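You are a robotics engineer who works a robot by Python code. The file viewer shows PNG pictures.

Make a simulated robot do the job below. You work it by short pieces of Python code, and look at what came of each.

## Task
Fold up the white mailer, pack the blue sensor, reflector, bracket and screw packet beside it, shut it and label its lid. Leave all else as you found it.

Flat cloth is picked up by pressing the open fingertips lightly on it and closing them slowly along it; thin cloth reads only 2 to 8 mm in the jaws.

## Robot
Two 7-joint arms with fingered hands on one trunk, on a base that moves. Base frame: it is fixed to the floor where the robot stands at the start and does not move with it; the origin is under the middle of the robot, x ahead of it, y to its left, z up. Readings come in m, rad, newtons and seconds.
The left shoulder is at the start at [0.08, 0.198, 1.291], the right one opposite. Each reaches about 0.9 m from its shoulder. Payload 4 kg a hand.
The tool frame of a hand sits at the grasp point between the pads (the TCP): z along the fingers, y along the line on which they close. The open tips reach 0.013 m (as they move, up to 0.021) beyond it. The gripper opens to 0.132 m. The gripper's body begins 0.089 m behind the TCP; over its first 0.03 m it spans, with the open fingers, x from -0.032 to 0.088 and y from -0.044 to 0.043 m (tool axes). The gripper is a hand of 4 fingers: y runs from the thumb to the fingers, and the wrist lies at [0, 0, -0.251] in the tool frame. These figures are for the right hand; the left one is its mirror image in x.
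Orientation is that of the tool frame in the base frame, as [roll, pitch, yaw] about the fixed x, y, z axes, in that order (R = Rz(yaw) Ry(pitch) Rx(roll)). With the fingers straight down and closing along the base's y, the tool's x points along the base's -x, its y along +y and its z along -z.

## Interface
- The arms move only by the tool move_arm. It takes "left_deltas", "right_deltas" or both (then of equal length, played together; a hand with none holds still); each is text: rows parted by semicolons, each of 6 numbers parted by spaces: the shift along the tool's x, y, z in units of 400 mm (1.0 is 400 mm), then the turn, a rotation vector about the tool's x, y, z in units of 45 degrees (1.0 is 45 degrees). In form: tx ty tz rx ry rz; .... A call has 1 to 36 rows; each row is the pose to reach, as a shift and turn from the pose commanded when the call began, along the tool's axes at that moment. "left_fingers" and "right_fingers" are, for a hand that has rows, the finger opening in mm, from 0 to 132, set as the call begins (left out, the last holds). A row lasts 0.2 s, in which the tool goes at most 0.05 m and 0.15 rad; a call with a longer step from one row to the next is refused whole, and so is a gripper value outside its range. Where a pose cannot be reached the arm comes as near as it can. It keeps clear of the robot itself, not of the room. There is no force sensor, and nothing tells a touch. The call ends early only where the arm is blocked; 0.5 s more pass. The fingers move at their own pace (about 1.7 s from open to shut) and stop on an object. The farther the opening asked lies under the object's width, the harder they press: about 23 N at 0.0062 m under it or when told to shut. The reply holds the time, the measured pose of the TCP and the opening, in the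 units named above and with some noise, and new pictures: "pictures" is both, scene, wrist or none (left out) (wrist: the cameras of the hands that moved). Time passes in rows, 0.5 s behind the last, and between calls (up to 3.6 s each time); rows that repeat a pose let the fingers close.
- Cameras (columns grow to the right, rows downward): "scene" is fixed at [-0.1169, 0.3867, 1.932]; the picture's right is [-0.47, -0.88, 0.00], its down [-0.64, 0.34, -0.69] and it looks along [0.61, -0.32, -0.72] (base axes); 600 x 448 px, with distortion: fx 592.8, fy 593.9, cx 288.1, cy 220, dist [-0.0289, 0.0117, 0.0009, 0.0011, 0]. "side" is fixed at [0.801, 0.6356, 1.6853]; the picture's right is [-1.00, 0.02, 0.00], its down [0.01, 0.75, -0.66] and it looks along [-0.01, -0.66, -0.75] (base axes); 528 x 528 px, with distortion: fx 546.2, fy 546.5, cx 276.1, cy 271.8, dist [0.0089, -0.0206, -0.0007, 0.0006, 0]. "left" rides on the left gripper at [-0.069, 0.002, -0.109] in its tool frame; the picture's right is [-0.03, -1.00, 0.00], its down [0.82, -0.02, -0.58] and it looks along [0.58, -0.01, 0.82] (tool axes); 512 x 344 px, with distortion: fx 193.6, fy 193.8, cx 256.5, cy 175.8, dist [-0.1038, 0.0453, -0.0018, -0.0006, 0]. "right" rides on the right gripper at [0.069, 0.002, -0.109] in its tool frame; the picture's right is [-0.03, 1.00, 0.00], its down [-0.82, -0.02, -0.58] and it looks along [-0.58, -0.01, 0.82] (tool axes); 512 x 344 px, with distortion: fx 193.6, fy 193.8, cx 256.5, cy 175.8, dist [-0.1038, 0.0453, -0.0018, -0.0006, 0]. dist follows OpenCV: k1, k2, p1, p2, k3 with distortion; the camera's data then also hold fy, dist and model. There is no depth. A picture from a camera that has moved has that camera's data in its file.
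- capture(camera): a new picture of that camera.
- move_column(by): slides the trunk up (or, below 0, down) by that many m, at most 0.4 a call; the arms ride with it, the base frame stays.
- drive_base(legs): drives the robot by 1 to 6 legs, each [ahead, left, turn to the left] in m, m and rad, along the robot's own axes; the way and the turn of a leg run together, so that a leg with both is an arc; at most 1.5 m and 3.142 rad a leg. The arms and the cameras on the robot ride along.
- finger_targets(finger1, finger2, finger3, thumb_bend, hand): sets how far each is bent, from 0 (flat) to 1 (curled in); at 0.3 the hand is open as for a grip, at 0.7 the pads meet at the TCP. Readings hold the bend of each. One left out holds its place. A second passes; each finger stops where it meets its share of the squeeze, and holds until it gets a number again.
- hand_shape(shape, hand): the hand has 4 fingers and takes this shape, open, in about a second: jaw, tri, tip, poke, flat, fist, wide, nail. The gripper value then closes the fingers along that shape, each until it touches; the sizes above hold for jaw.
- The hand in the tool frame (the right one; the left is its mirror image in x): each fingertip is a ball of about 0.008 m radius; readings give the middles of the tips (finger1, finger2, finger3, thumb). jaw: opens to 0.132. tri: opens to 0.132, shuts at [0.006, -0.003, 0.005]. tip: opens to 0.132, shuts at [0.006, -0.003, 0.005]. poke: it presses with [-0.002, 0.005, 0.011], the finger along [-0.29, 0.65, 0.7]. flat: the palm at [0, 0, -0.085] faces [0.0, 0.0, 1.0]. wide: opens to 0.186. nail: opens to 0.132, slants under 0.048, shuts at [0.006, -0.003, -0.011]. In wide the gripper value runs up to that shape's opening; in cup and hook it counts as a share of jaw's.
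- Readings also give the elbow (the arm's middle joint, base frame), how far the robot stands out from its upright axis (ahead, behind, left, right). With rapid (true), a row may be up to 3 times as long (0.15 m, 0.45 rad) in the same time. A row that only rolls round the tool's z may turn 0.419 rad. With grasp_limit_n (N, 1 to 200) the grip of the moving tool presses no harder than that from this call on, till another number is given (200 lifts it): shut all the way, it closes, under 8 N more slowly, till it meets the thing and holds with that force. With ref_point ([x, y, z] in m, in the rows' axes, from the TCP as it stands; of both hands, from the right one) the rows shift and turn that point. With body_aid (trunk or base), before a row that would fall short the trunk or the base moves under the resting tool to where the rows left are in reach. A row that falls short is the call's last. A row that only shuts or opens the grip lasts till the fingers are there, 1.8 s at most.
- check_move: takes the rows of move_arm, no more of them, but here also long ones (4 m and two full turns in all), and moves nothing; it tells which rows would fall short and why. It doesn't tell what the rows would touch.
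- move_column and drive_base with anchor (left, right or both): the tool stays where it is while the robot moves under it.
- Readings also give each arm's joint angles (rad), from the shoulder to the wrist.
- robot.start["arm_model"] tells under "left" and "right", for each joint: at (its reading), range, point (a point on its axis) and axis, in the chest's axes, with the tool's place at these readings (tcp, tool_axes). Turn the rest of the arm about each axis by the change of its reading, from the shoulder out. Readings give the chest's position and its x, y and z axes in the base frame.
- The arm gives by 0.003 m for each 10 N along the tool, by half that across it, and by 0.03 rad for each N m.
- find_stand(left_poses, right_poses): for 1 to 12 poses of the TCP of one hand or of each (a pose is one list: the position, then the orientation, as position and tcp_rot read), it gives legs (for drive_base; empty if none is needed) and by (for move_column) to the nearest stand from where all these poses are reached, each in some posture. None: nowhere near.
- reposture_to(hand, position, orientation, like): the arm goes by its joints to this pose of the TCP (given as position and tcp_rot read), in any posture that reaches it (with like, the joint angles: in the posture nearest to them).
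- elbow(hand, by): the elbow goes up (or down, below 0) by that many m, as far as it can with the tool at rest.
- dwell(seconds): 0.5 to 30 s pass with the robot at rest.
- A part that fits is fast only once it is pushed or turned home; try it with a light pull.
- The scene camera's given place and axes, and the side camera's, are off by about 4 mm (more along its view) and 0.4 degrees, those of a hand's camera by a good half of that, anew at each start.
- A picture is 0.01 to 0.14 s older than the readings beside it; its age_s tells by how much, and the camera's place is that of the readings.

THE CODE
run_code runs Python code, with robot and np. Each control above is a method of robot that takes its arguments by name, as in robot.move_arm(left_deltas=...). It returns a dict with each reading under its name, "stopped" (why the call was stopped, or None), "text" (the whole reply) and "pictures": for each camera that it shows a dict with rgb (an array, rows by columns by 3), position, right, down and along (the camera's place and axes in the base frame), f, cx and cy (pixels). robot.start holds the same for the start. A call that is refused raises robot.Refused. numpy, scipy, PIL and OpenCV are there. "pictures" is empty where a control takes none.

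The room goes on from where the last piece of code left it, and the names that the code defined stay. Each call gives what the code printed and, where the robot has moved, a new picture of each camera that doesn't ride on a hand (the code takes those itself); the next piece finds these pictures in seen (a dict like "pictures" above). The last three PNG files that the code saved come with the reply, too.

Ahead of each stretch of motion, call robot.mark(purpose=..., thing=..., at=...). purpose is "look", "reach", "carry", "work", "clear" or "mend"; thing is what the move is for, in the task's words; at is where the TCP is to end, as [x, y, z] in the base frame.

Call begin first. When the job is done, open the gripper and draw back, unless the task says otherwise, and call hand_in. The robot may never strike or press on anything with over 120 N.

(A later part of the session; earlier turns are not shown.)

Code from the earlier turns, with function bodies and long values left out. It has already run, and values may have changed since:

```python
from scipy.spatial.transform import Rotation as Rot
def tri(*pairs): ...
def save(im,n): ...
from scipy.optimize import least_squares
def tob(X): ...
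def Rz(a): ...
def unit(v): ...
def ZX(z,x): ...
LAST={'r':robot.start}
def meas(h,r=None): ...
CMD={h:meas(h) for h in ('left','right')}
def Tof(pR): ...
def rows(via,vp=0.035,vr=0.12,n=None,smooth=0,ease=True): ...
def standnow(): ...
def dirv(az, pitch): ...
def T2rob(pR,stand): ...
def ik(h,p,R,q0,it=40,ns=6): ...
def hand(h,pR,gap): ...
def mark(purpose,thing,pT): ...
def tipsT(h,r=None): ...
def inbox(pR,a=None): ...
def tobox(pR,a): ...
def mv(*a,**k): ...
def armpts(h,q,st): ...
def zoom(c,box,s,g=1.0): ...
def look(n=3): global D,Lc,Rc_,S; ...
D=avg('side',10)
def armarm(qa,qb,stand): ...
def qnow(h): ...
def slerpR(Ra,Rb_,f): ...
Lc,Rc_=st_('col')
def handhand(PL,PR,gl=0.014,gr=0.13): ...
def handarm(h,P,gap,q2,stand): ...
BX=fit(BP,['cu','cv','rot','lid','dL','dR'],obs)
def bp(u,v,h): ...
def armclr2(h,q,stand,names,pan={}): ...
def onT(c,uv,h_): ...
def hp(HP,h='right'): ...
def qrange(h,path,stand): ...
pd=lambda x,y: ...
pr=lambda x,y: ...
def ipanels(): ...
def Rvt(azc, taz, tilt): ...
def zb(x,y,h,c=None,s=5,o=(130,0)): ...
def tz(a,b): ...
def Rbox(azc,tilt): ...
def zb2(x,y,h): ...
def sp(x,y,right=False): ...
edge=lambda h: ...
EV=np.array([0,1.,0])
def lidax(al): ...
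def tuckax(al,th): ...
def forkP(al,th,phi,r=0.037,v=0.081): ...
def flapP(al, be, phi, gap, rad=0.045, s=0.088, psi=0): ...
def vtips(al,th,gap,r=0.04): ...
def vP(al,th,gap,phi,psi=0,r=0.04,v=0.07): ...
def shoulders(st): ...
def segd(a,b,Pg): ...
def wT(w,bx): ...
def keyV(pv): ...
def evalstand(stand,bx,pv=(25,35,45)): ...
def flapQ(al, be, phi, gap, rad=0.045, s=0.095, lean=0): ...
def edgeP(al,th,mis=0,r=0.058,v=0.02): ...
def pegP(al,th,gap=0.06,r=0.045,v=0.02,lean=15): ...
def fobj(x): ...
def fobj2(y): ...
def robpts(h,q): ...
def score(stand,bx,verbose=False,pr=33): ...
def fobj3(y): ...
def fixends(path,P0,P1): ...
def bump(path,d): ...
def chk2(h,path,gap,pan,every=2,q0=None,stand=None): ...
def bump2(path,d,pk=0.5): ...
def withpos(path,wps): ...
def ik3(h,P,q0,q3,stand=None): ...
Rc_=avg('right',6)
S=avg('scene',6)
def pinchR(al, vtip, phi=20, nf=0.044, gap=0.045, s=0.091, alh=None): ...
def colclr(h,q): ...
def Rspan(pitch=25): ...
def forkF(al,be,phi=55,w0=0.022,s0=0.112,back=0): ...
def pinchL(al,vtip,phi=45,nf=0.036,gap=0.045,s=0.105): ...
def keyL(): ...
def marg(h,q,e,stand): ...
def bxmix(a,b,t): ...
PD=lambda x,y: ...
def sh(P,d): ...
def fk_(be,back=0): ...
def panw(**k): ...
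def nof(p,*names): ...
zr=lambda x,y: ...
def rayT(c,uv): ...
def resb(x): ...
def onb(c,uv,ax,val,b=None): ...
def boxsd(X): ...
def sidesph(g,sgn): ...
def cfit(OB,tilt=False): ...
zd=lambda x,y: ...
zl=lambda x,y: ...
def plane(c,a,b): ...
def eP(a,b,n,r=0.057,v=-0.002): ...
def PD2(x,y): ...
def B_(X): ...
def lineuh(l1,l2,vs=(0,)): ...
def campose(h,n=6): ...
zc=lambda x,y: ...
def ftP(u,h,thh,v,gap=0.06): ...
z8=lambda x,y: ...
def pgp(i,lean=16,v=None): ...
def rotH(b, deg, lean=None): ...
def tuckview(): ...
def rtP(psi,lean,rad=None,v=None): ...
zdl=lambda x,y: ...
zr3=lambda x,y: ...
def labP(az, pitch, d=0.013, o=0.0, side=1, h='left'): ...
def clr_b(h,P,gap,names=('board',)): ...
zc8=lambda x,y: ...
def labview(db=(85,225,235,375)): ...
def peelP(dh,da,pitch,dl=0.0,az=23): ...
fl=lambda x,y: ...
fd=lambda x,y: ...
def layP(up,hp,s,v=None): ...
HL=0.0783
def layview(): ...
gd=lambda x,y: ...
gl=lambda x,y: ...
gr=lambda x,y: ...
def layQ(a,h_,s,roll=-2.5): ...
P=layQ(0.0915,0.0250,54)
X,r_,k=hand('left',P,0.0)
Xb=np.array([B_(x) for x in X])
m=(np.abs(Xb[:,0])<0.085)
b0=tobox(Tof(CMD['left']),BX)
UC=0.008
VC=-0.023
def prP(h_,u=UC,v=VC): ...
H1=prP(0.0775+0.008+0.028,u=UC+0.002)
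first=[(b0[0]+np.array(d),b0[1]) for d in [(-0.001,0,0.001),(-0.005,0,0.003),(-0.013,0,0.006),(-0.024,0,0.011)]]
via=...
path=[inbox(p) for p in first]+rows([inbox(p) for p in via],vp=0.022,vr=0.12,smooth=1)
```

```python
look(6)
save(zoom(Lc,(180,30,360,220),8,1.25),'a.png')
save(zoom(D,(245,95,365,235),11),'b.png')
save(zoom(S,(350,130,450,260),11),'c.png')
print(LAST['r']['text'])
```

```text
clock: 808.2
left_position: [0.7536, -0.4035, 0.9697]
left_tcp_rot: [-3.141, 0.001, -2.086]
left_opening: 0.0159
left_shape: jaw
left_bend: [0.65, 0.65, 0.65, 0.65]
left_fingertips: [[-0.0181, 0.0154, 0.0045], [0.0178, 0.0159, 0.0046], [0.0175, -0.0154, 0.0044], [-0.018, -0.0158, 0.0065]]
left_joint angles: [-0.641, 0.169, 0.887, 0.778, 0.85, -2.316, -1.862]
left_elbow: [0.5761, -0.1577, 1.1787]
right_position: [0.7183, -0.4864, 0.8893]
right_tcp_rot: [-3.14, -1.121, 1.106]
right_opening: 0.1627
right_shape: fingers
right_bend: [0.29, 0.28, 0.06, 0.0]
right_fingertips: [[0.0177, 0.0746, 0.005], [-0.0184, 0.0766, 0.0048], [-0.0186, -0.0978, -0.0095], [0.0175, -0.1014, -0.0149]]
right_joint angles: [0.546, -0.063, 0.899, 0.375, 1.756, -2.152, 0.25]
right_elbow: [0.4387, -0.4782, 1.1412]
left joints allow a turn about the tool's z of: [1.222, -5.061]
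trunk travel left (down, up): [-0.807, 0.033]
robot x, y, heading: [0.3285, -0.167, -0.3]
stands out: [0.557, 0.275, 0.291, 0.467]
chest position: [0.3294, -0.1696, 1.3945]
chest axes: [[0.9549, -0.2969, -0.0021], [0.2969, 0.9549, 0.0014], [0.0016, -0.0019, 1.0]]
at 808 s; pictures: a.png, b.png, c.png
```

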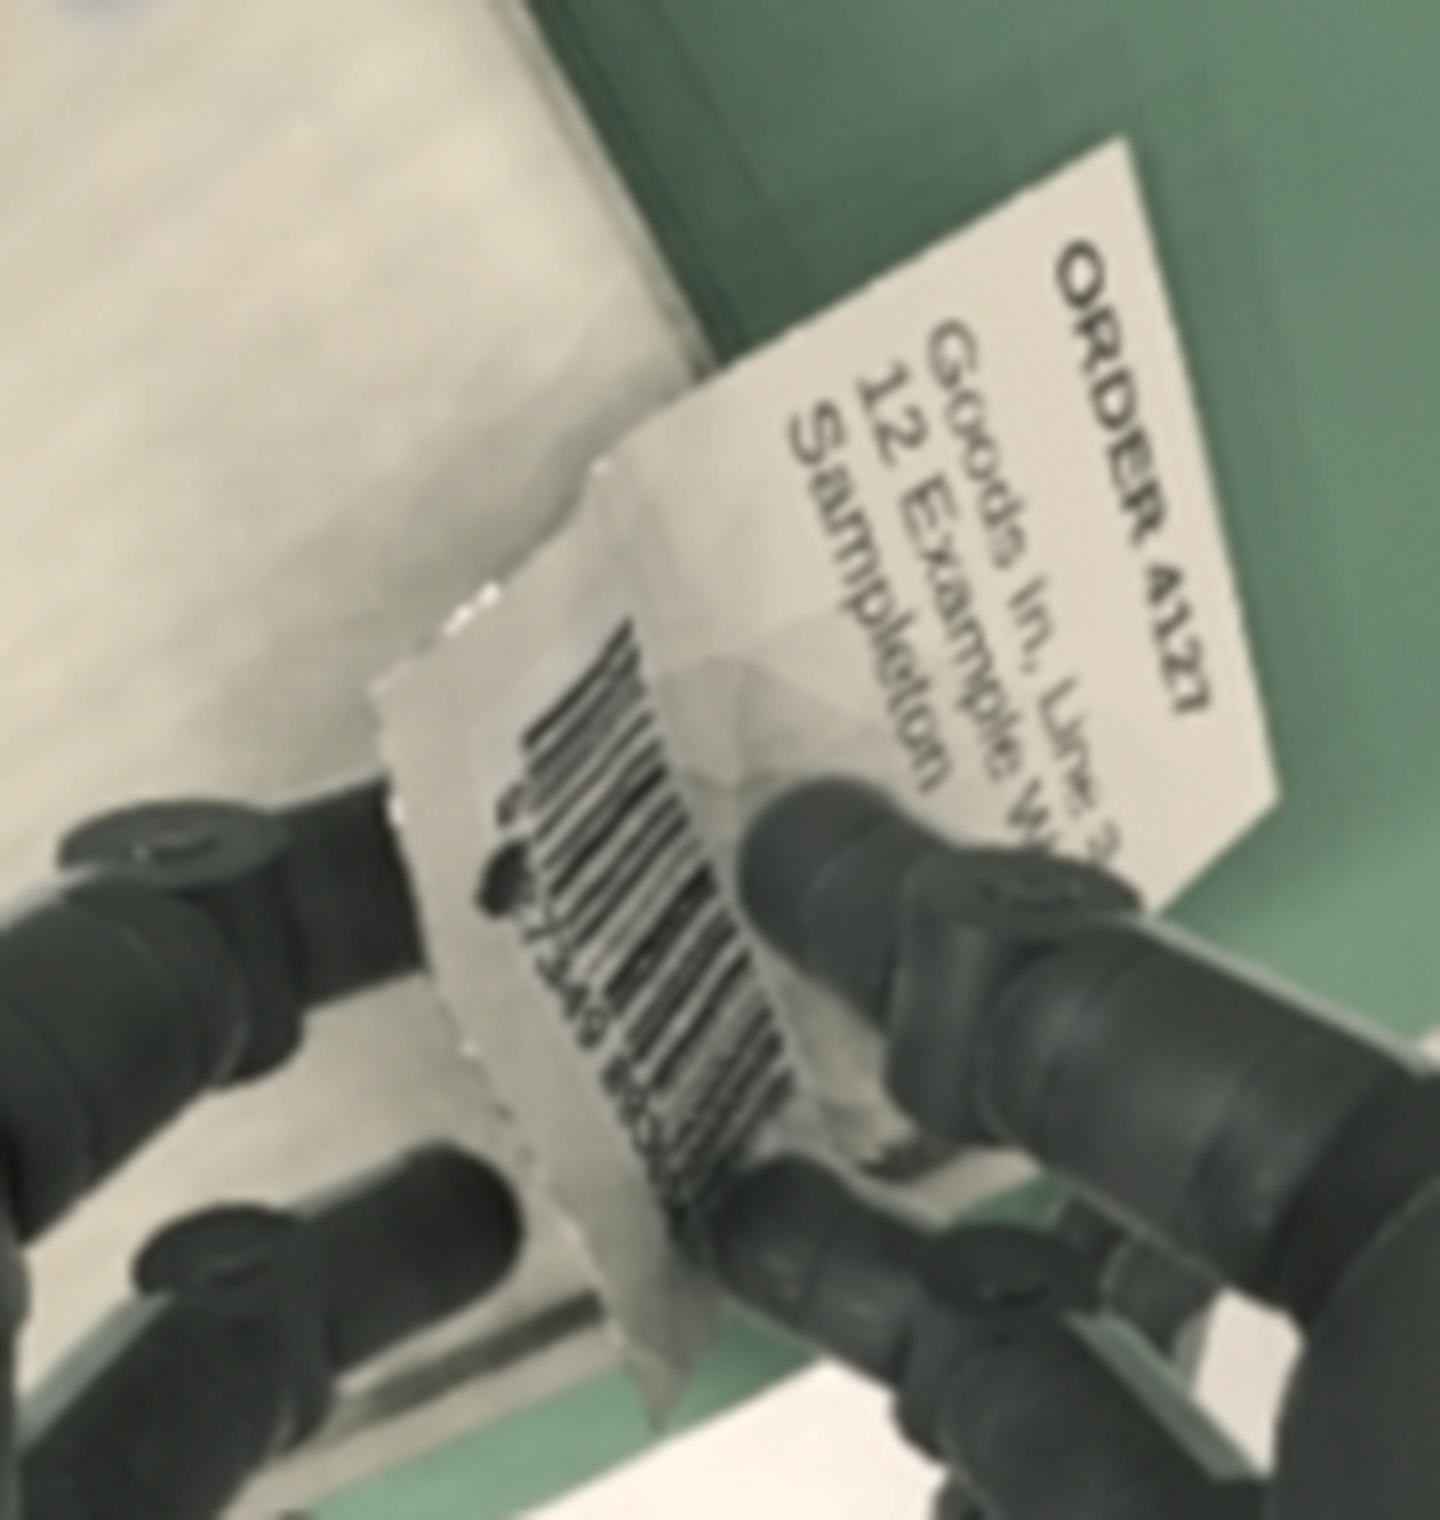

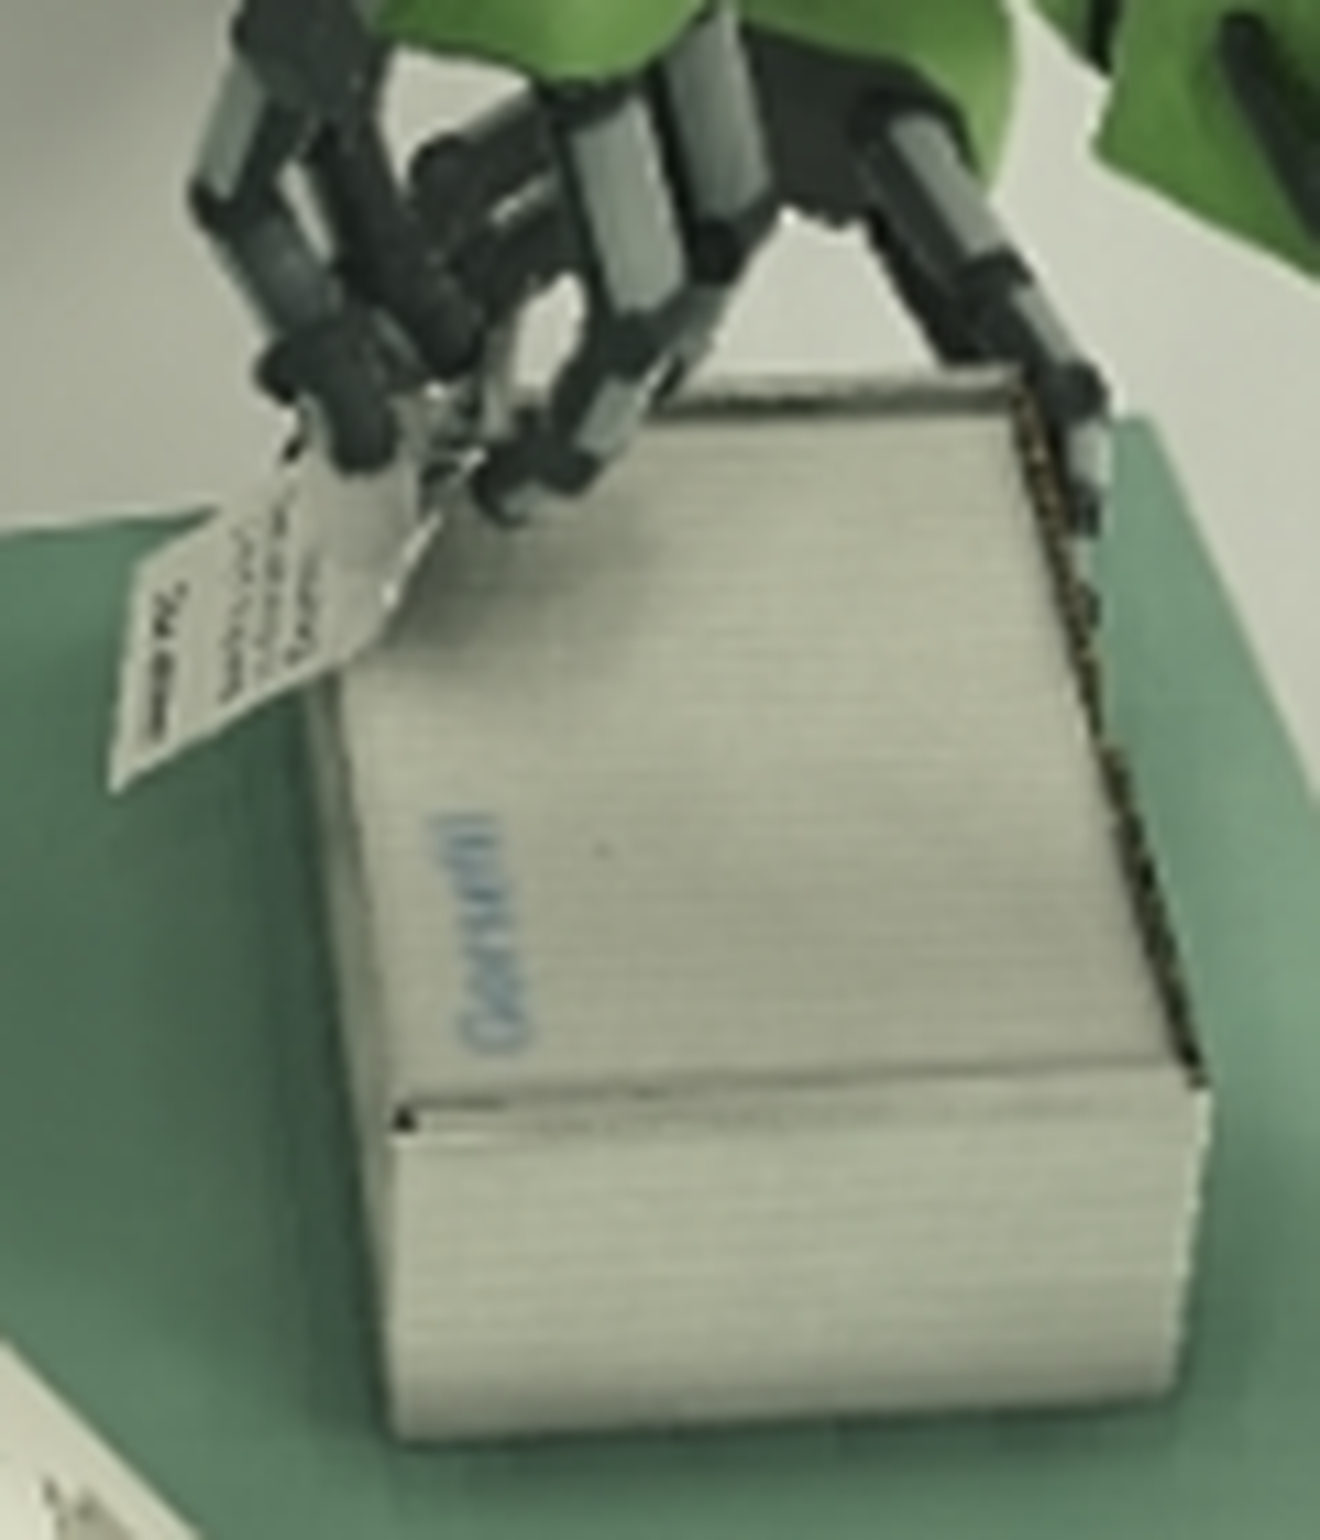

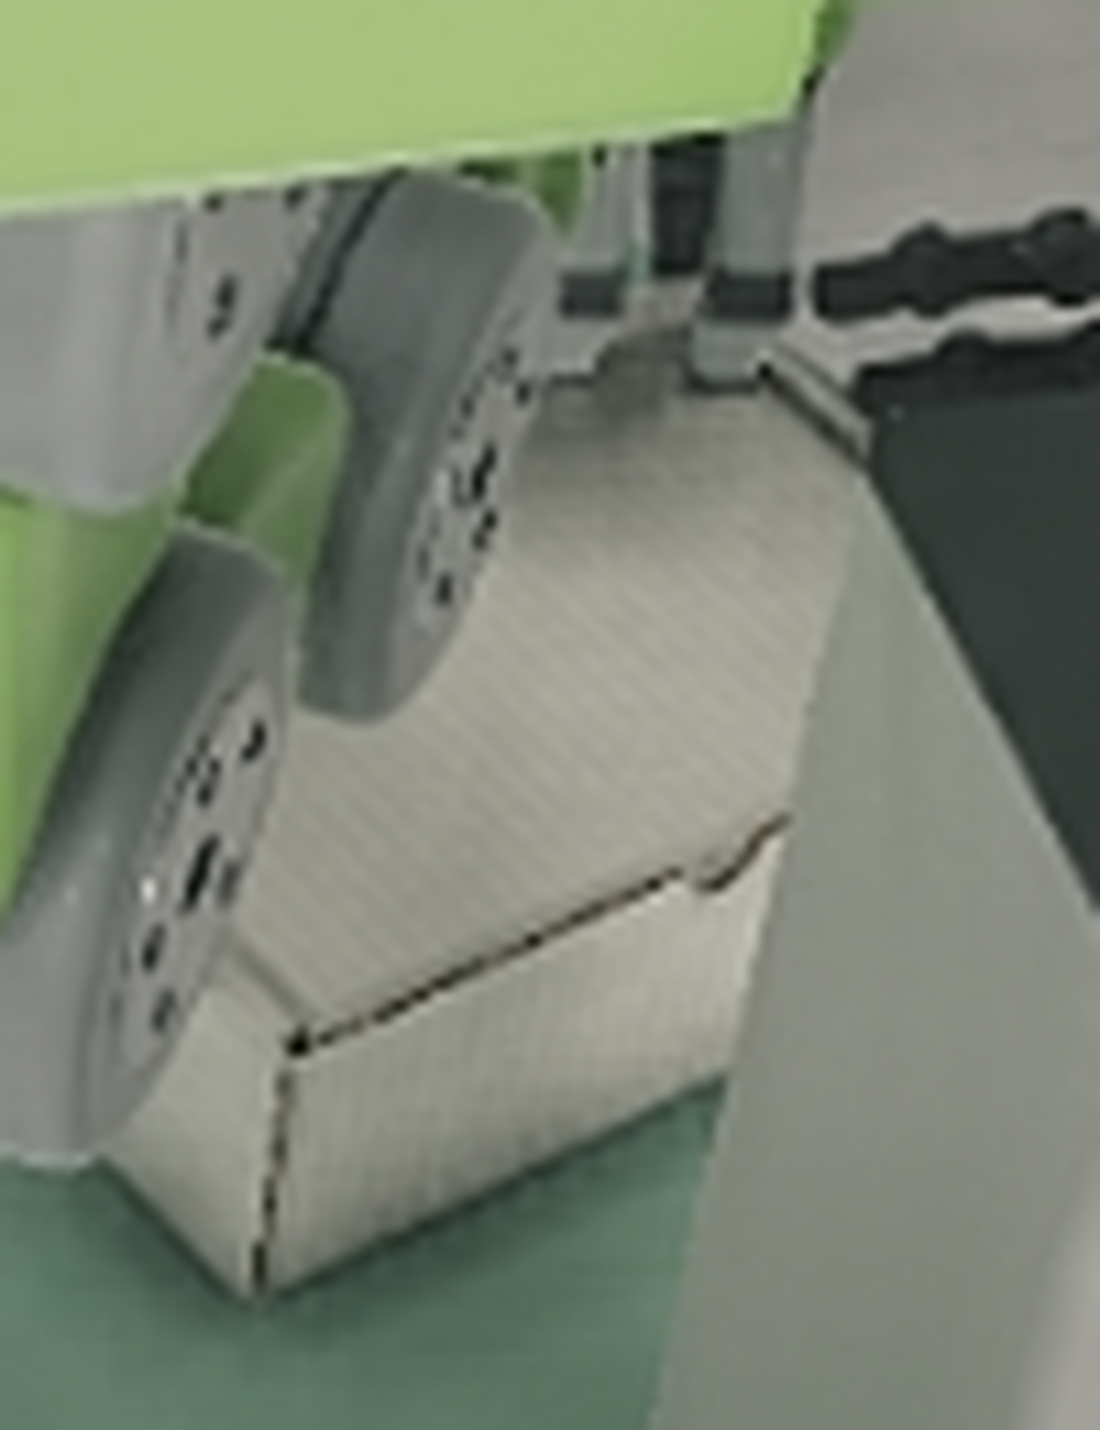

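```python
hd=lambda x,y:(245+(x+0.5)/11-0.5,95+(y+0.5)/11-0.5); hl=lambda x,y:(180+(x+0.5)/8-0.5,30+(y+0.5)/8-0.5); hs=lambda x,y:(350+(x+0.5)/11-0.5,130+(y+0.5)/11-0.5)
BXold=dict(BX); BX.update(cu=0.03,cv=-0.05,rot=-8)
OB=[(D,hd(394,1136),(1,1,1)),(D,hd(1212,1096),(-1,1,1)),(D,hd(1172,1392),(-1,1,0)),(D,hd(395,1438),(1,1,0)),(D,hd(1022,370),(-1,-1,1)),(S,hs(288,1058),(-1,1,1)),(S,hs(255,1297),(-1,1,0)),
    (Rc_,gr(184,575),(-1,-1,1)),(Rc_,gr(1189,176),(1,-1,1)),(Rc_,gr(1097,474),(1,-1,0))]
x=cfit(OB); BX.update(cu=x[0],cv=x[1],rot=x[2])
PL=Tof(meas('left')); LT2={}
for nm,a,b in [('farL',(Lc,hl(1125,137)),(D,hd(110,795))),('farR',(Lc,hl(1280,800)),(D,hd(137,568))),('farR2',(Lc,hl(1280,800)),(Rc_,gr(1218,245))),('h1L',(Lc,hl(603,460)),(D,hd(388,628))),('nearL',(Lc,hl(372,688)),(D,hd(483,455)))]:
    X,res=tri(a,b); X=tob(X); LT2[nm]=PL[1].T@(X-PL[0]); print(nm,'box',B_(X).round(4),'tool',LT2[nm].round(4),np.round(res,4))
print([B_(v).round(4) for v in tipsT('left')],[B_(v).round(4) for v in tipsT('right')])
save(zoom(Rc_,(220,0,380,90),11,1.2),'a.png')
```

```text
[ 0.0304 -0.0318 -6.9746] 1.72
farL box [ 0.1257 -0.0304  0.0462] tool [-0.0684 -0.0509  0.0711] [0.001 0.001]
farR box [ 0.1155 -0.1059  0.048 ] tool [ 0.0003 -0.0837  0.0693] [0.0012 0.0012]
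farR2 box [ 0.1171 -0.1063  0.0496] tool [-0.0003 -0.0852  0.0677] [0.0009 0.0009]
h1L box [ 0.0686 -0.0232  0.0897] tool [-0.0432  0.0008  0.0276] [0.0011 0.0011]
nearL box [ 0.0514 -0.0214  0.1304] tool [-0.0354  0.0162 -0.0132] [0.0026 0.0026]
[array([ 0.0426, -0.0363,  0.1127]), array([ 0.0225, -0.0661,  0.1126]), array([ 0.0489, -0.083 ,  0.1128]), array([ 0.0687, -0.0535,  0.1107])] [array([ 0.0757, -0.1674,  0.0505]), array([ 0.0694, -0.1821,  0.0181]), array([-0.0878, -0.1055,  0.0242]), array([-0.0855, -0.0944,  0.0591])]
at 808 s; pictures: a.png
```

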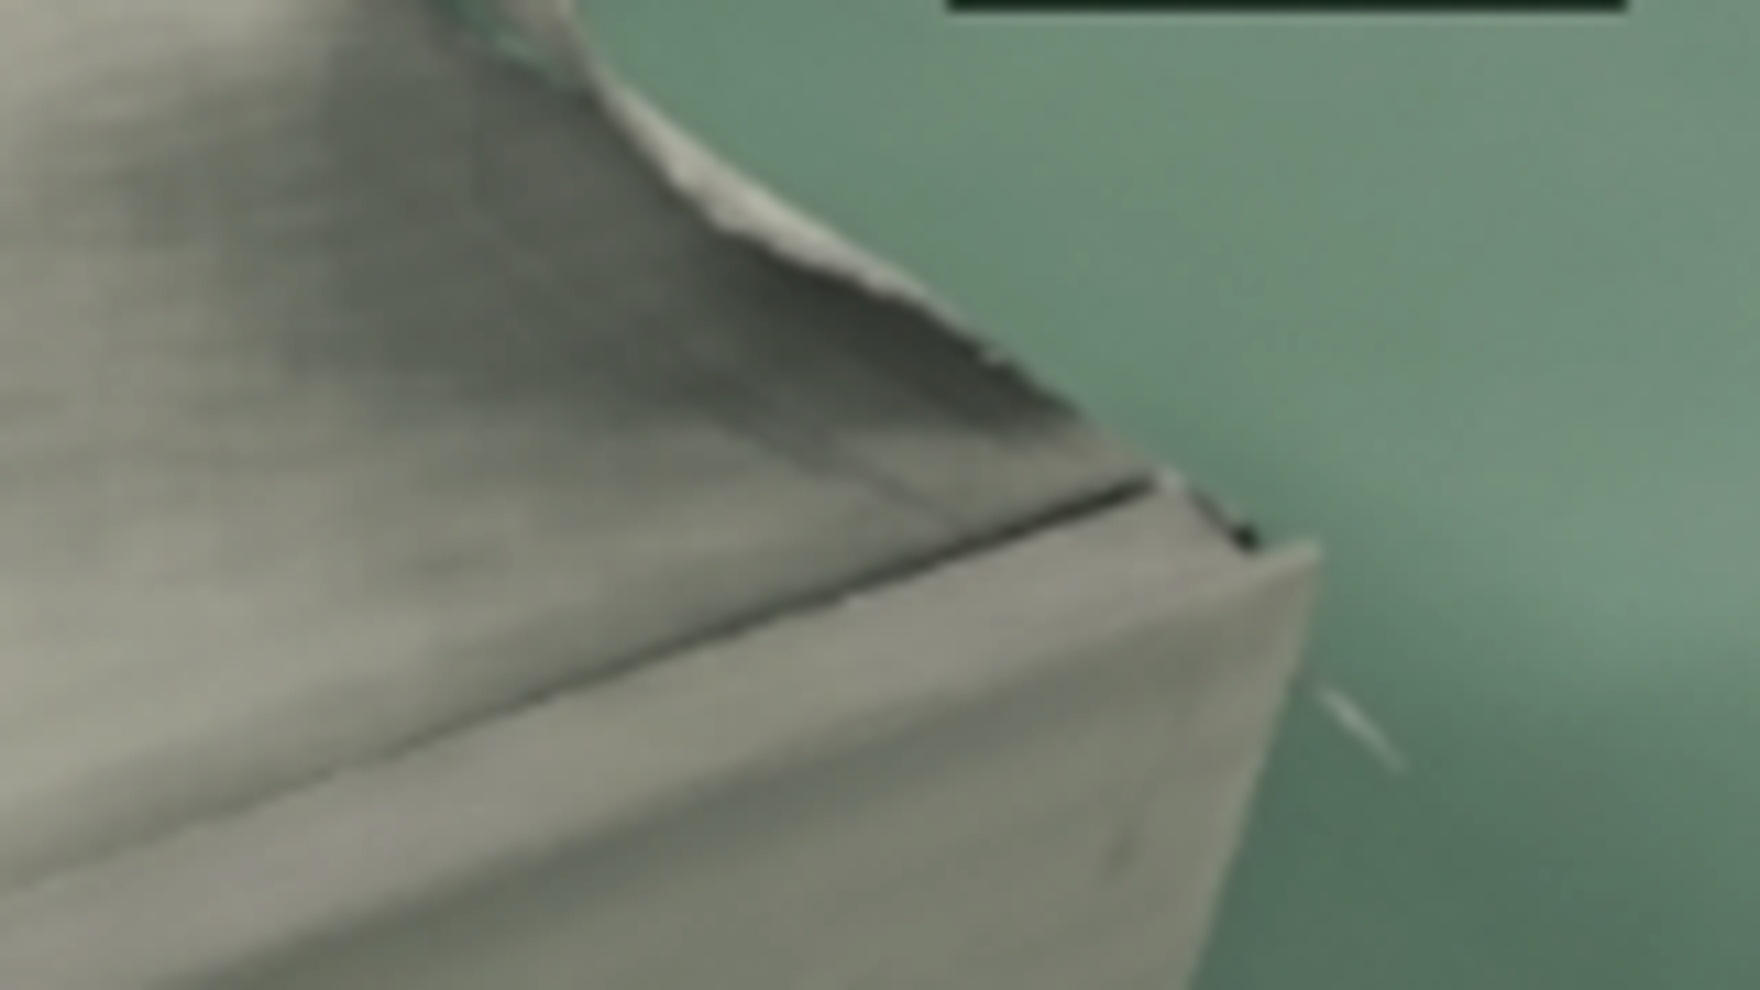

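```python
def layG(a,h_,s,dl=8.0,UFx=0.060,v=-0.019):
    # label-based pose with in-plane turn dl of the hand
    d=np.radians(dl); ea_=np.array([np.sin(d),0,np.cos(d)]); el_=np.array([-np.cos(d),0,np.sin(d)]); n_=np.cross(ea_,el_)
    s_=np.radians(s); ea=np.array([np.cos(s_),0,-np.sin(s_)]); el=np.array([0,1.,0]); R_=np.array([ea,el,np.cross(ea,el)]).T@np.array([ea_,el_,n_])
    return inbox((np.array([UFx-a,v,HL+h_])-R_@np.array([0,0,0.005]),R_))
def RprP(u,v,h_,lean=15,back=0,yaw=0):
    z=Rz(yaw)@unit(np.array([-np.tan(np.radians(back)),np.tan(np.radians(lean)),-1])); R_=ZX(z,Rz(yaw)@np.array([1.,0,0]))
    return inbox((np.array([u,v,h_])-R_[:,2]*0.005,R_))
stp=standnow(); PR0=Tof(CMD['right']); qR0=qnow('right'); qL0=qnow('left')
def ikpath(h,path,q):
    for P in path: q,e=ik(h,*T2rob(P,stp),q)
    return q,e
for lean,back in [(0,0),(15,0),(25,0),(15,10),(25,10)]:
    PRp=RprP(0.035,-0.019,0.087,lean,back)
    qR,e=ikpath('right',rows([PR0,(PR0[0]+[0,0,0.12],slerpR(PR0[1],PRp[1],0.5)),PRp],n=20),qR0)
    print('R',lean,back,marg('right',qR,e,stp)[1],armpts('right',qR,stp)[3].round(3))
    for dl in (0,13):
      for a,h_,s in [(0.084,0.058,25),(0.0918,0.0235,54)]:
        P=layG(a,h_,s,dl); qL,e=ikpath('left',rows([Tof(CMD['left']),P],n=12),qL0)
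        print('   L',dl,s,marg('left',qL,e,stp)[1] if lean==0 else '',armarm(qL,qR,stp),handhand(P,PRp,0.0,0.01),handarm('left',P,0,qR,stp),handarm('right',PRp,0.01,qL,stp))
```

```text
R 0 0 e0.000 [-0.3, -0.3, 1.1, 1.1, 0.9, -2.4, 2.5] d0.44 col0.15 {} [-0.236 -0.012  0.288]
   L 0 25 e0.000 [-1.3, -0.2, 0.6, 1.3, -0.4, -2.1, -0.9] d0.48 col0.19 {} 0.043 0.023 -0.005 0.183
   L 0 54 e0.000 [-1.1, -0.2, 0.8, 1.3, 0.1, -2.2, -1.1] d0.45 col0.19 {} 0.004 0.026 -0.04 0.133
   L 13 25 e0.000 [-1.3, 0.0, 0.6, 1.0, -0.2, -2.4, -0.7] d0.53 col0.19 {} 0.049 0.021 0.03 0.182
   L 13 54 e0.000 [-1.1, -0.1, 0.9, 1.0, 0.3, -2.4, -0.8] d0.50 col0.19 {} 0.011 0.023 0.007 0.135
R 15 0 e0.000 [-0.2, -0.3, 1.1, 1.0, 1.2, -2.4, 2.4] d0.45 col0.15 {} [-0.235 -0.029  0.291]
   L 0 25  0.048 0.02 -0.0 0.185
   L 0 54  0.029 0.024 -0.019 0.138
   L 13 25  0.051 0.024 0.017 0.179
   L 13 54  0.015 0.025 -0.025 0.13
R 25 0 e0.000 [-0.1, -0.3, 1.1, 0.9, 1.3, -2.4, 2.3] d0.47 col0.15 {} [-0.231 -0.041  0.294]
   L 0 25  0.054 0.02 0.007 0.189
   L 0 54  0.048 0.024 -0.001 0.146
   L 13 25  0.052 0.024 0.011 0.179
   L 13 54  0.003 0.026 -0.042 0.133
R 15 10 e0.000 [-0.2, -0.2, 1.2, 0.7, 1.2, -2.5, 2.4] d0.49 col0.16 {} [-0.197 -0.038  0.323]
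   L 0 25  0.086 0.027 0.038 0.206
   L 0 54  0.023 0.028 -0.024 0.16
   L 13 25  0.087 0.031 0.048 0.2
   L 13 54  0.017 0.027 -0.012 0.154
R 25 10 e0.000 [-0.1, -0.1, 1.2, 0.6, 1.4, -2.5, 2.3] d0.50 col0.17 {} [-0.195 -0.052  0.323]
   L 0 25  0.09 0.027 0.043 0.209
   L 0 54  0.038 0.028 -0.01 0.165
   L 13 25  0.088 0.03 0.043 0.199
   L 13 54  0.018 0.028 -0.03 0.154
at 808 s; pictures: none, as the robot has not moved
```

```python
for s in (35,45,55,65,80,98):
    for a,h_ in [(0.05,0.10),(0.09,0.025)]:
        P=layG(a,h_,s,0); qL,e=ikpath('left',rows([Tof(CMD['left']),P],n=12),qL0)
        print(s,a,marg('left',qL,e,stp)[1],armarm(qL,qR0,stp),handarm('left',P,0,qR0,stp),handhand(P,PR0,0.0,0.16))
print(armpts('right',qR0,stp).round(3))
# earlier, for comparison
```

```text
35 0.05 e0.000 [-1.2, -0.2, 0.7, 1.4, -0.2, -2.2, -1.1] d0.44 col0.19 {} 0.122 0.075 0.118
35 0.09 e0.000 [-1.3, -0.2, 0.6, 1.3, -0.2, -2.1, -0.9] d0.48 col0.19 {} 0.109 0.062 0.052
45 0.05 e0.000 [-1.1, -0.2, 0.8, 1.4, 0.0, -2.3, -1.2] d0.42 col0.19 {} 0.153 0.106 0.125
45 0.09 e0.000 [-1.2, -0.2, 0.7, 1.3, -0.1, -2.1, -1.0] d0.46 col0.19 {} 0.115 0.068 0.056
55 0.05 e0.000 [-1.0, -0.2, 0.9, 1.3, 0.3, -2.4, -1.1] d0.42 col0.18 {} 0.193 0.145 0.131
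55 0.09 e0.000 [-1.1, -0.2, 0.8, 1.3, 0.2, -2.2, -1.1] d0.44 col0.19 {} 0.14 0.092 0.06
65 0.05 e0.000 [-0.9, -0.2, 1.1, 1.2, 0.5, -2.4, -1.1] d0.42 col0.18 {} 0.23 0.186 0.134
65 0.09 e0.000 [-1.0, -0.2, 0.9, 1.3, 0.4, -2.3, -1.1] d0.44 col0.18 {} 0.175 0.127 0.061
80 0.05 e0.000 [-0.8, -0.2, 1.3, 1.0, 0.8, -2.5, -1.1] d0.43 col0.17 {} 0.28 0.228 0.135
80 0.09 e0.000 [-0.8, -0.2, 1.0, 1.2, 0.7, -2.4, -1.1] d0.45 col0.18 {} 0.231 0.183 0.062
98 0.05 e0.000 [-0.6, -0.1, 1.4, 0.6, 1.2, -2.6, -1.1] d0.47 col0.18 {} 0.326 0.243 0.137
98 0.09 e0.000 [-0.7, -0.1, 1.1, 0.9, 1.1, -2.5, -1.1] d0.48 col0.18 {} 0.281 0.218 0.064
[[-0.328  0.001  0.643]
 [-0.328  0.001  0.542]
 [-0.333  0.01   0.375]
 [-0.257 -0.118  0.289]
 [-0.216 -0.185  0.221]
 [-0.117 -0.352  0.149]
 [-0.079 -0.302  0.118]]
at 808 s; pictures: none, as the robot has not moved
```

```python
P0=Tof(CMD['left']); ft_t=np.array([-0.018,0.016,0.005]); ftw=P0[0]+P0[1]@ft_t; print(B_(ftw))
R1=ZX(dirv(-13,60),-dirv(77,0))
def aboutF(t): R_=slerpR(P0[1],R1,t); return ftw+R1[:,2]*0.002*t-R_@ft_t,R_
path=rows([aboutF(t) for t in np.linspace(0,1,9)],vp=0.02,vr=0.11); print(len(path))
qs=chk2('left',path,0.016,panw(),every=2); print(armarm(qs[-1],qR0,stp))
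mark('mend','label',path[-1][0])
r=mv(L=path)
def mendview():
    look(4); save(np.hstack([zoom(D,(245,95,365,235),6.86)[:960],zoom(Lc,(130,0,430,300),3.2)]),'a.png'); save(zoom(Rc_,(0,0,512,200),3.5,1.2),'b.png')
mendview()
```

```text
[ 0.0445 -0.0386  0.1135]
8
0 [ 0.071 -0.099  0.119] e0.000 [-0.7, 0.2, 0.9, 0.8, 0.8, -2.3, -1.8] d0.52 col0.20 {} (0.026, 'lid/tip') {}
2 [ 0.074 -0.099  0.12 ] e0.000 [-0.7, 0.1, 0.9, 1.0, 0.6, -2.2, -1.7] d0.50 col0.19 {} (0.025, 'lid/tip') {}
4 [ 0.076 -0.097  0.122] e0.000 [-0.8, -0.0, 0.8, 1.1, 0.4, -2.1, -1.6] d0.48 col0.19 {} (0.024, 'lid/tip') {}
6 [ 0.078 -0.096  0.124] e0.000 [-0.8, -0.0, 0.8, 1.2, 0.3, -2.1, -1.5] d0.47 col0.18 {} (0.025, 'lid/tip') {}
7 [ 0.078 -0.096  0.124] e0.000 [-0.9, -0.0, 0.7, 1.2, 0.2, -2.0, -1.4] d0.47 col0.19 {} (0.025, 'lid/tip') {}
0.224
TEXT ["left joints allow a turn about the tool's z of: [1.571, -4.363]"]
rows 8 clock 810.5
left T [ 0.077  -0.0958  0.1231] err mm [-0.9  0.  -1. ] deg [-0.  -0.1 -0.2] open 0.0163 q [-0.855, -0.093, 0.869, 1.115, 0.194, -2.0, -1.459]
at 811 s; pictures: scene, side, a.png, b.png
```

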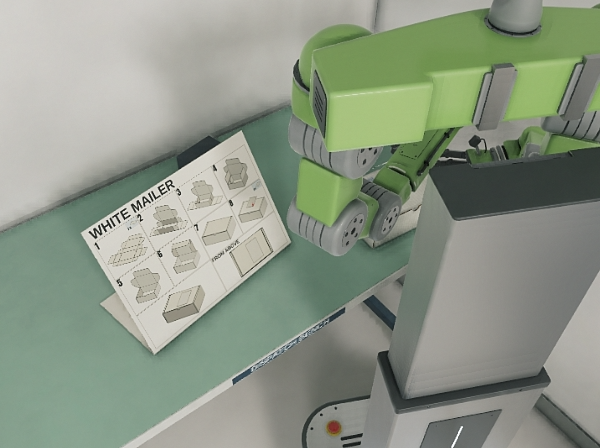

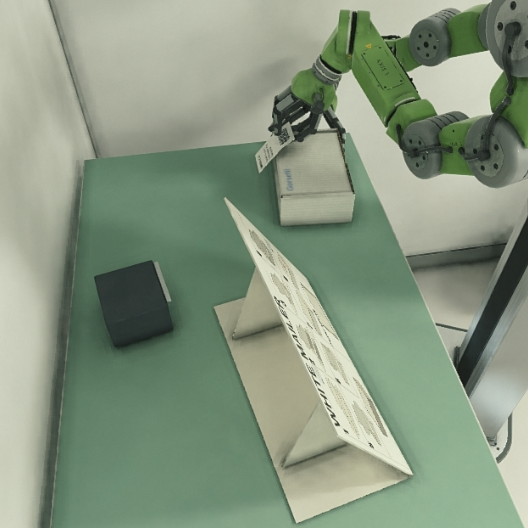

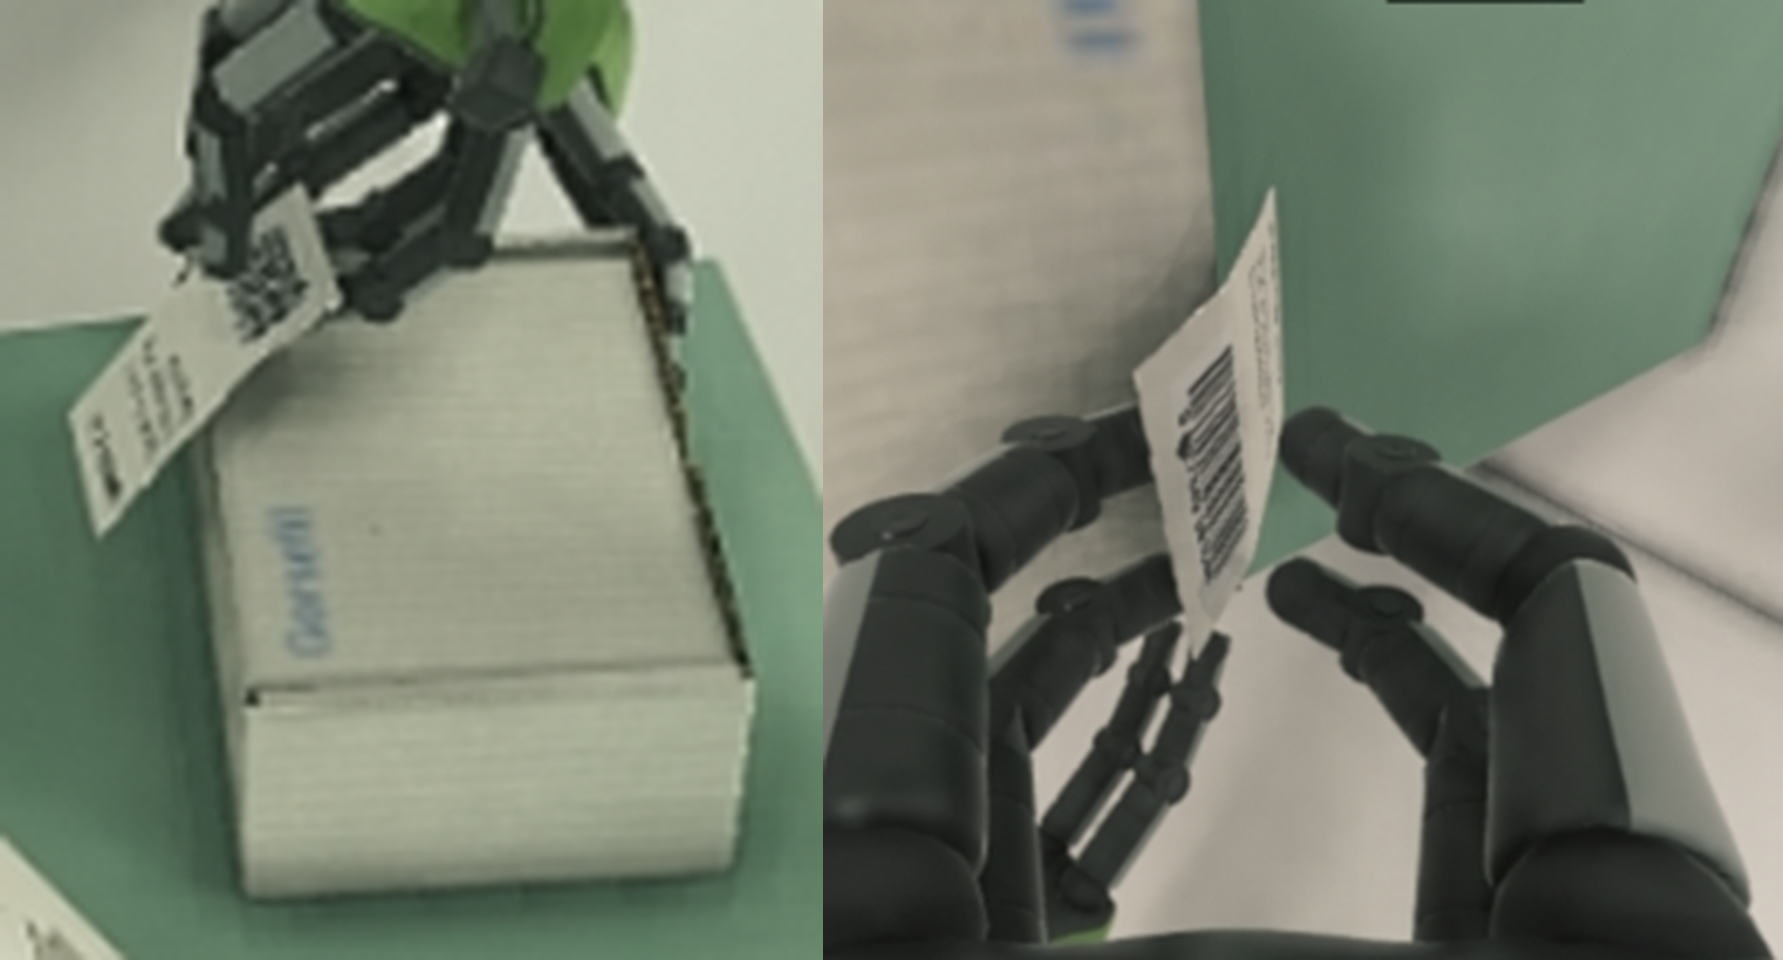

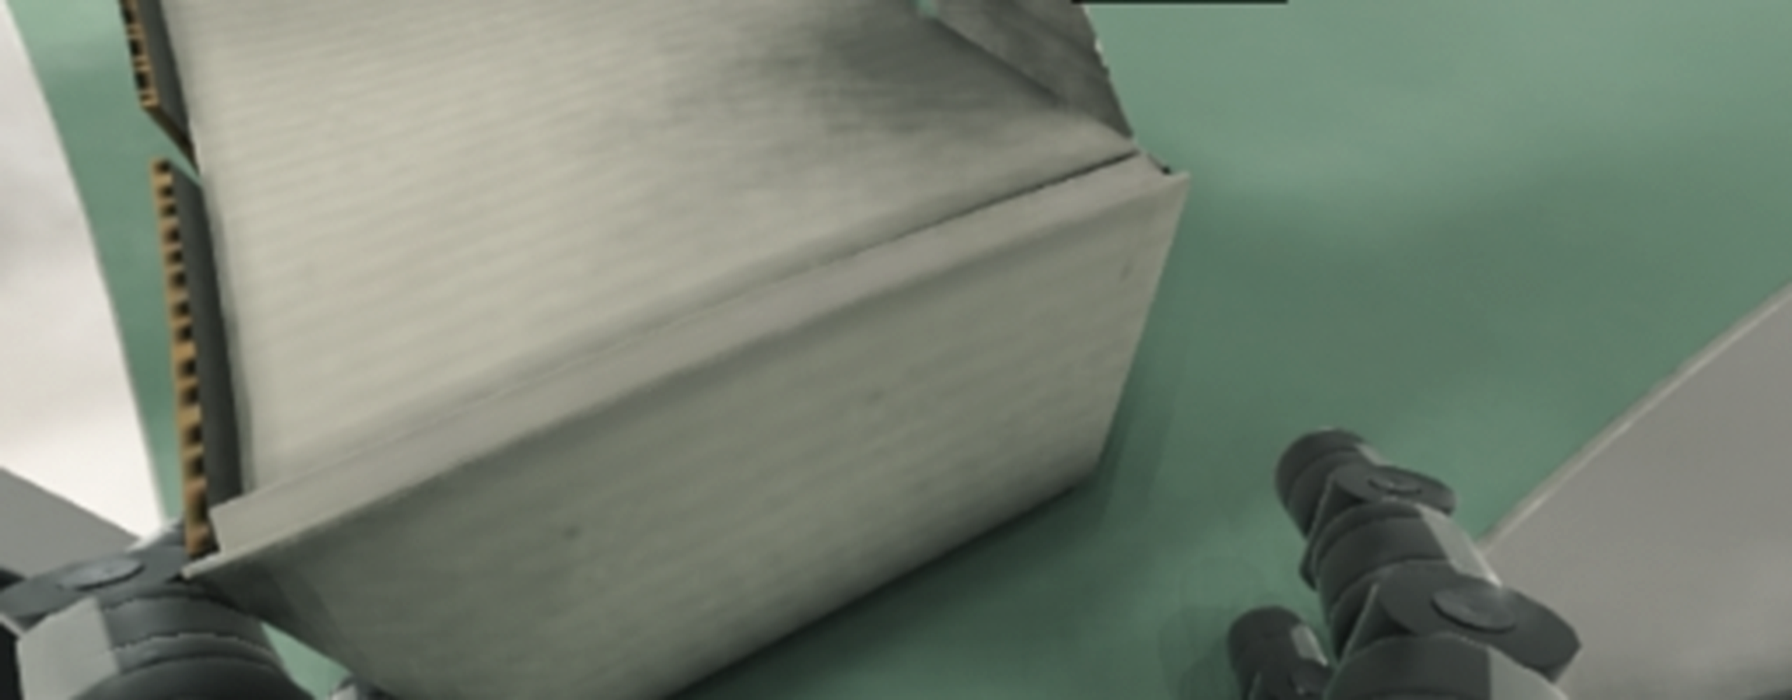

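```python
look(6)
save(np.hstack([zoom(D,(248,112,304,178),16),zoom(Lc,(205,48,293,216),1056/168)[:1056]]),'a.png')
save(zoom(Rc_,(240,0,360,70),10,1.3),'b.png')
```

```text
at 811 s; pictures: a.png, b.png
```

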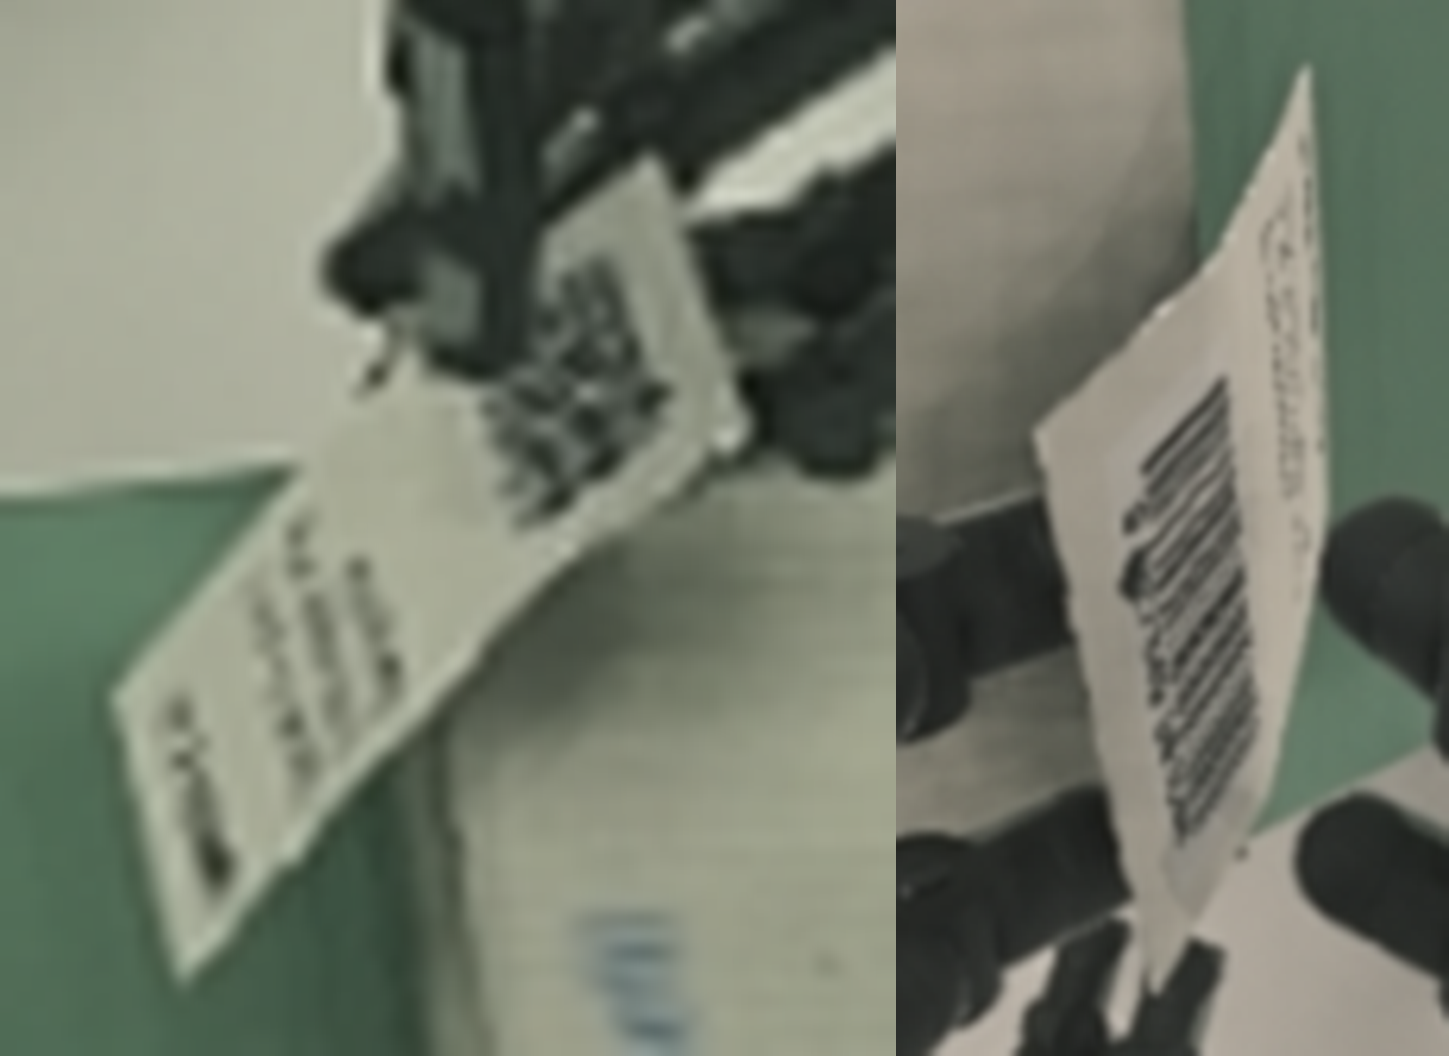

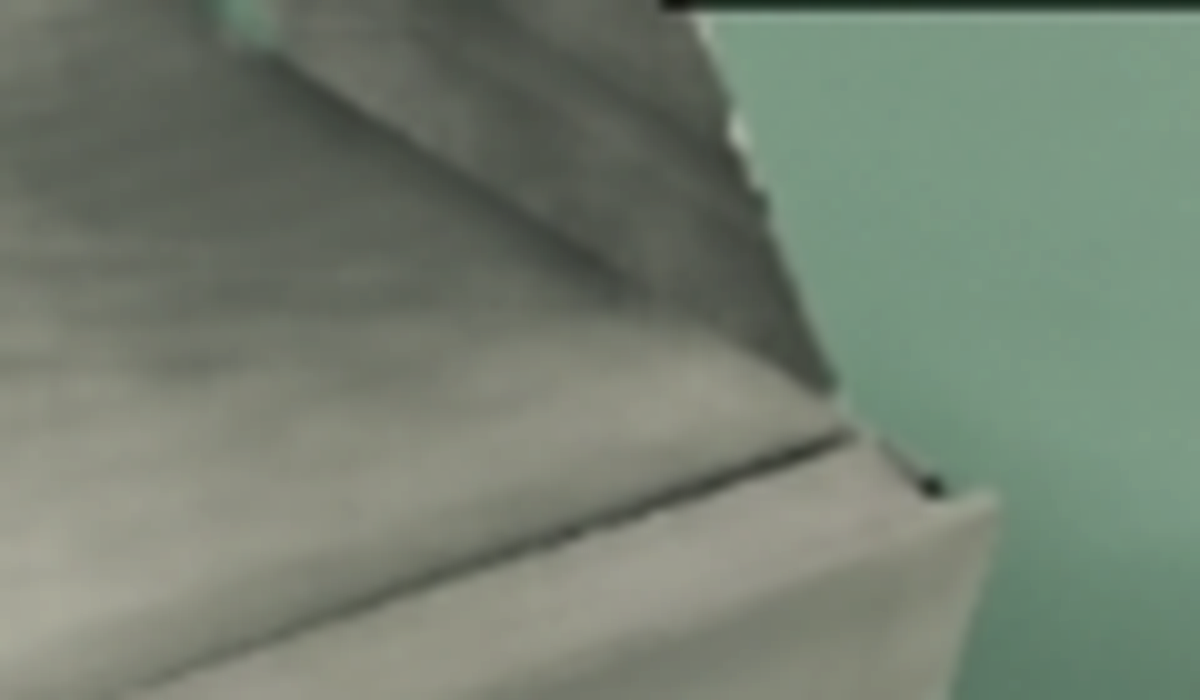

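```python
kd=lambda x,y:(248+(x+0.5)/16-0.5,112+(y+0.5)/16-0.5); kl=lambda x,y:(205+(x-896+0.5)/6.286-0.5,48+(y+0.5)/6.286-0.5)
def labpts(p,R_,k1,k2):
    # p: centre of near edge, R_ columns: along, left, normal; k>0 droops
    out={}; c=np.array(p,float); ks=[0,k1,k1+k2]
    for i,nm in enumerate(['near','h1','h2','far']):
        out[nm+'L']=c+R_[:,1]*0.0378; out[nm+'R']=c-R_[:,1]*0.0378; out[nm]=c
        if i<3: a=np.radians(ks[i]); c=c+0.038*(R_[:,0]*np.cos(a)-R_[:,2]*np.sin(a))
    return out
def labfit(obs,p0,R0,k0=(8,3)):
    def un(x): return x[:3],R0@Rot.from_rotvec(x[3:6]).as_matrix(),x[6],x[7]
    def res(x):
        Pn=labpts(*un(x)); r_=[]
        for c,uv,nm in obs:
            o_,d=rayT(c,uv); X=Pn[nm]; r_+=list(np.cross(d,X-o_)/(0.0005+0.0015*np.linalg.norm(X-o_)))
        return r_+[(x[6]-k0[0])/20,(x[7]-k0[1])/4]
    s=least_squares(res,list(p0)+[0,0,0]+list(k0),x_scale=[1e-3]*3+[0.02]*3+[1,1]); print('res',np.abs(s.fun).max().round(2),'k',s.x[6:].round(1)); return un(s.x)
obs=[(D,kd(182,990),'farL'),(D,kd(108,698),'farR'),(D,kd(648,148),'nearR'),(D,kd(752,432),'nearL'),(Lc,kl(1310,62),'farL'),(Lc,kl(1034,430),'nearL'),(Lc,kl(1155,995),'nearR'),(Lc,kl(1327,530),'farR'),(Lc,kl(1215,265),'h1L')]
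PL=Tof(meas('left')); a_=dirv(-7,45); l_=dirv(83,0)
lp,lR,k1,k2=labfit(obs,PL[0],np.array([a_,l_,np.cross(a_,l_)]).T)
Pn=labpts(lp,lR,k1,k2)
for k in Pn:
    if k[-1] in 'LR': print(k,B_(Pn[k]).round(4),(PL[1].T@(Pn[k]-PL[0])).round(4))
print('label axes in tool',(PL[1].T@lR).round(3)); print('in box',(Rz(-BX['rot'])@lR).round(3))
print('tips in label',[(lR.T@(t-lp)).round(4) for t in tipsT('left')])
```

```text
res 2.02 k [11.1  3.2]
nearL [ 0.0376 -0.0187  0.1269] [-0.0371  0.0159 -0.0136]
nearR [ 0.0428 -0.0939  0.1215] [ 0.0371  0.0071 -0.0023]
h1L [ 0.0681 -0.015   0.1045] [-0.0441  0.0013  0.0208]
h1R [ 0.0732 -0.0902  0.0991] [ 0.0301 -0.0075  0.0321]
h2L [ 0.0936 -0.0113  0.0765] [-0.0506 -0.0062  0.0574]
h2R [ 0.0987 -0.0865  0.0712] [ 0.0236 -0.0151  0.0688]
farL [ 0.1175 -0.0075  0.0472] [-0.0569 -0.0117  0.0945]
farR [ 0.1226 -0.0828  0.0419] [ 0.0173 -0.0206  0.1058]
label axes in tool [[-0.184 -0.982 -0.048]
 [-0.383  0.117 -0.916]
 [ 0.905 -0.15  -0.398]]
in box [[ 0.801 -0.068  0.595]
 [ 0.097  0.995 -0.017]
 [-0.591  0.071  0.804]]
tips in label [array([ 0.0131,  0.0163, -0.0077]), array([ 0.0064, -0.0189, -0.0099]), array([ 0.0183, -0.0222,  0.0189]), array([0.0268, 0.0123, 0.0201])]
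at 811 s; pictures: none, as the robot has not moved
```

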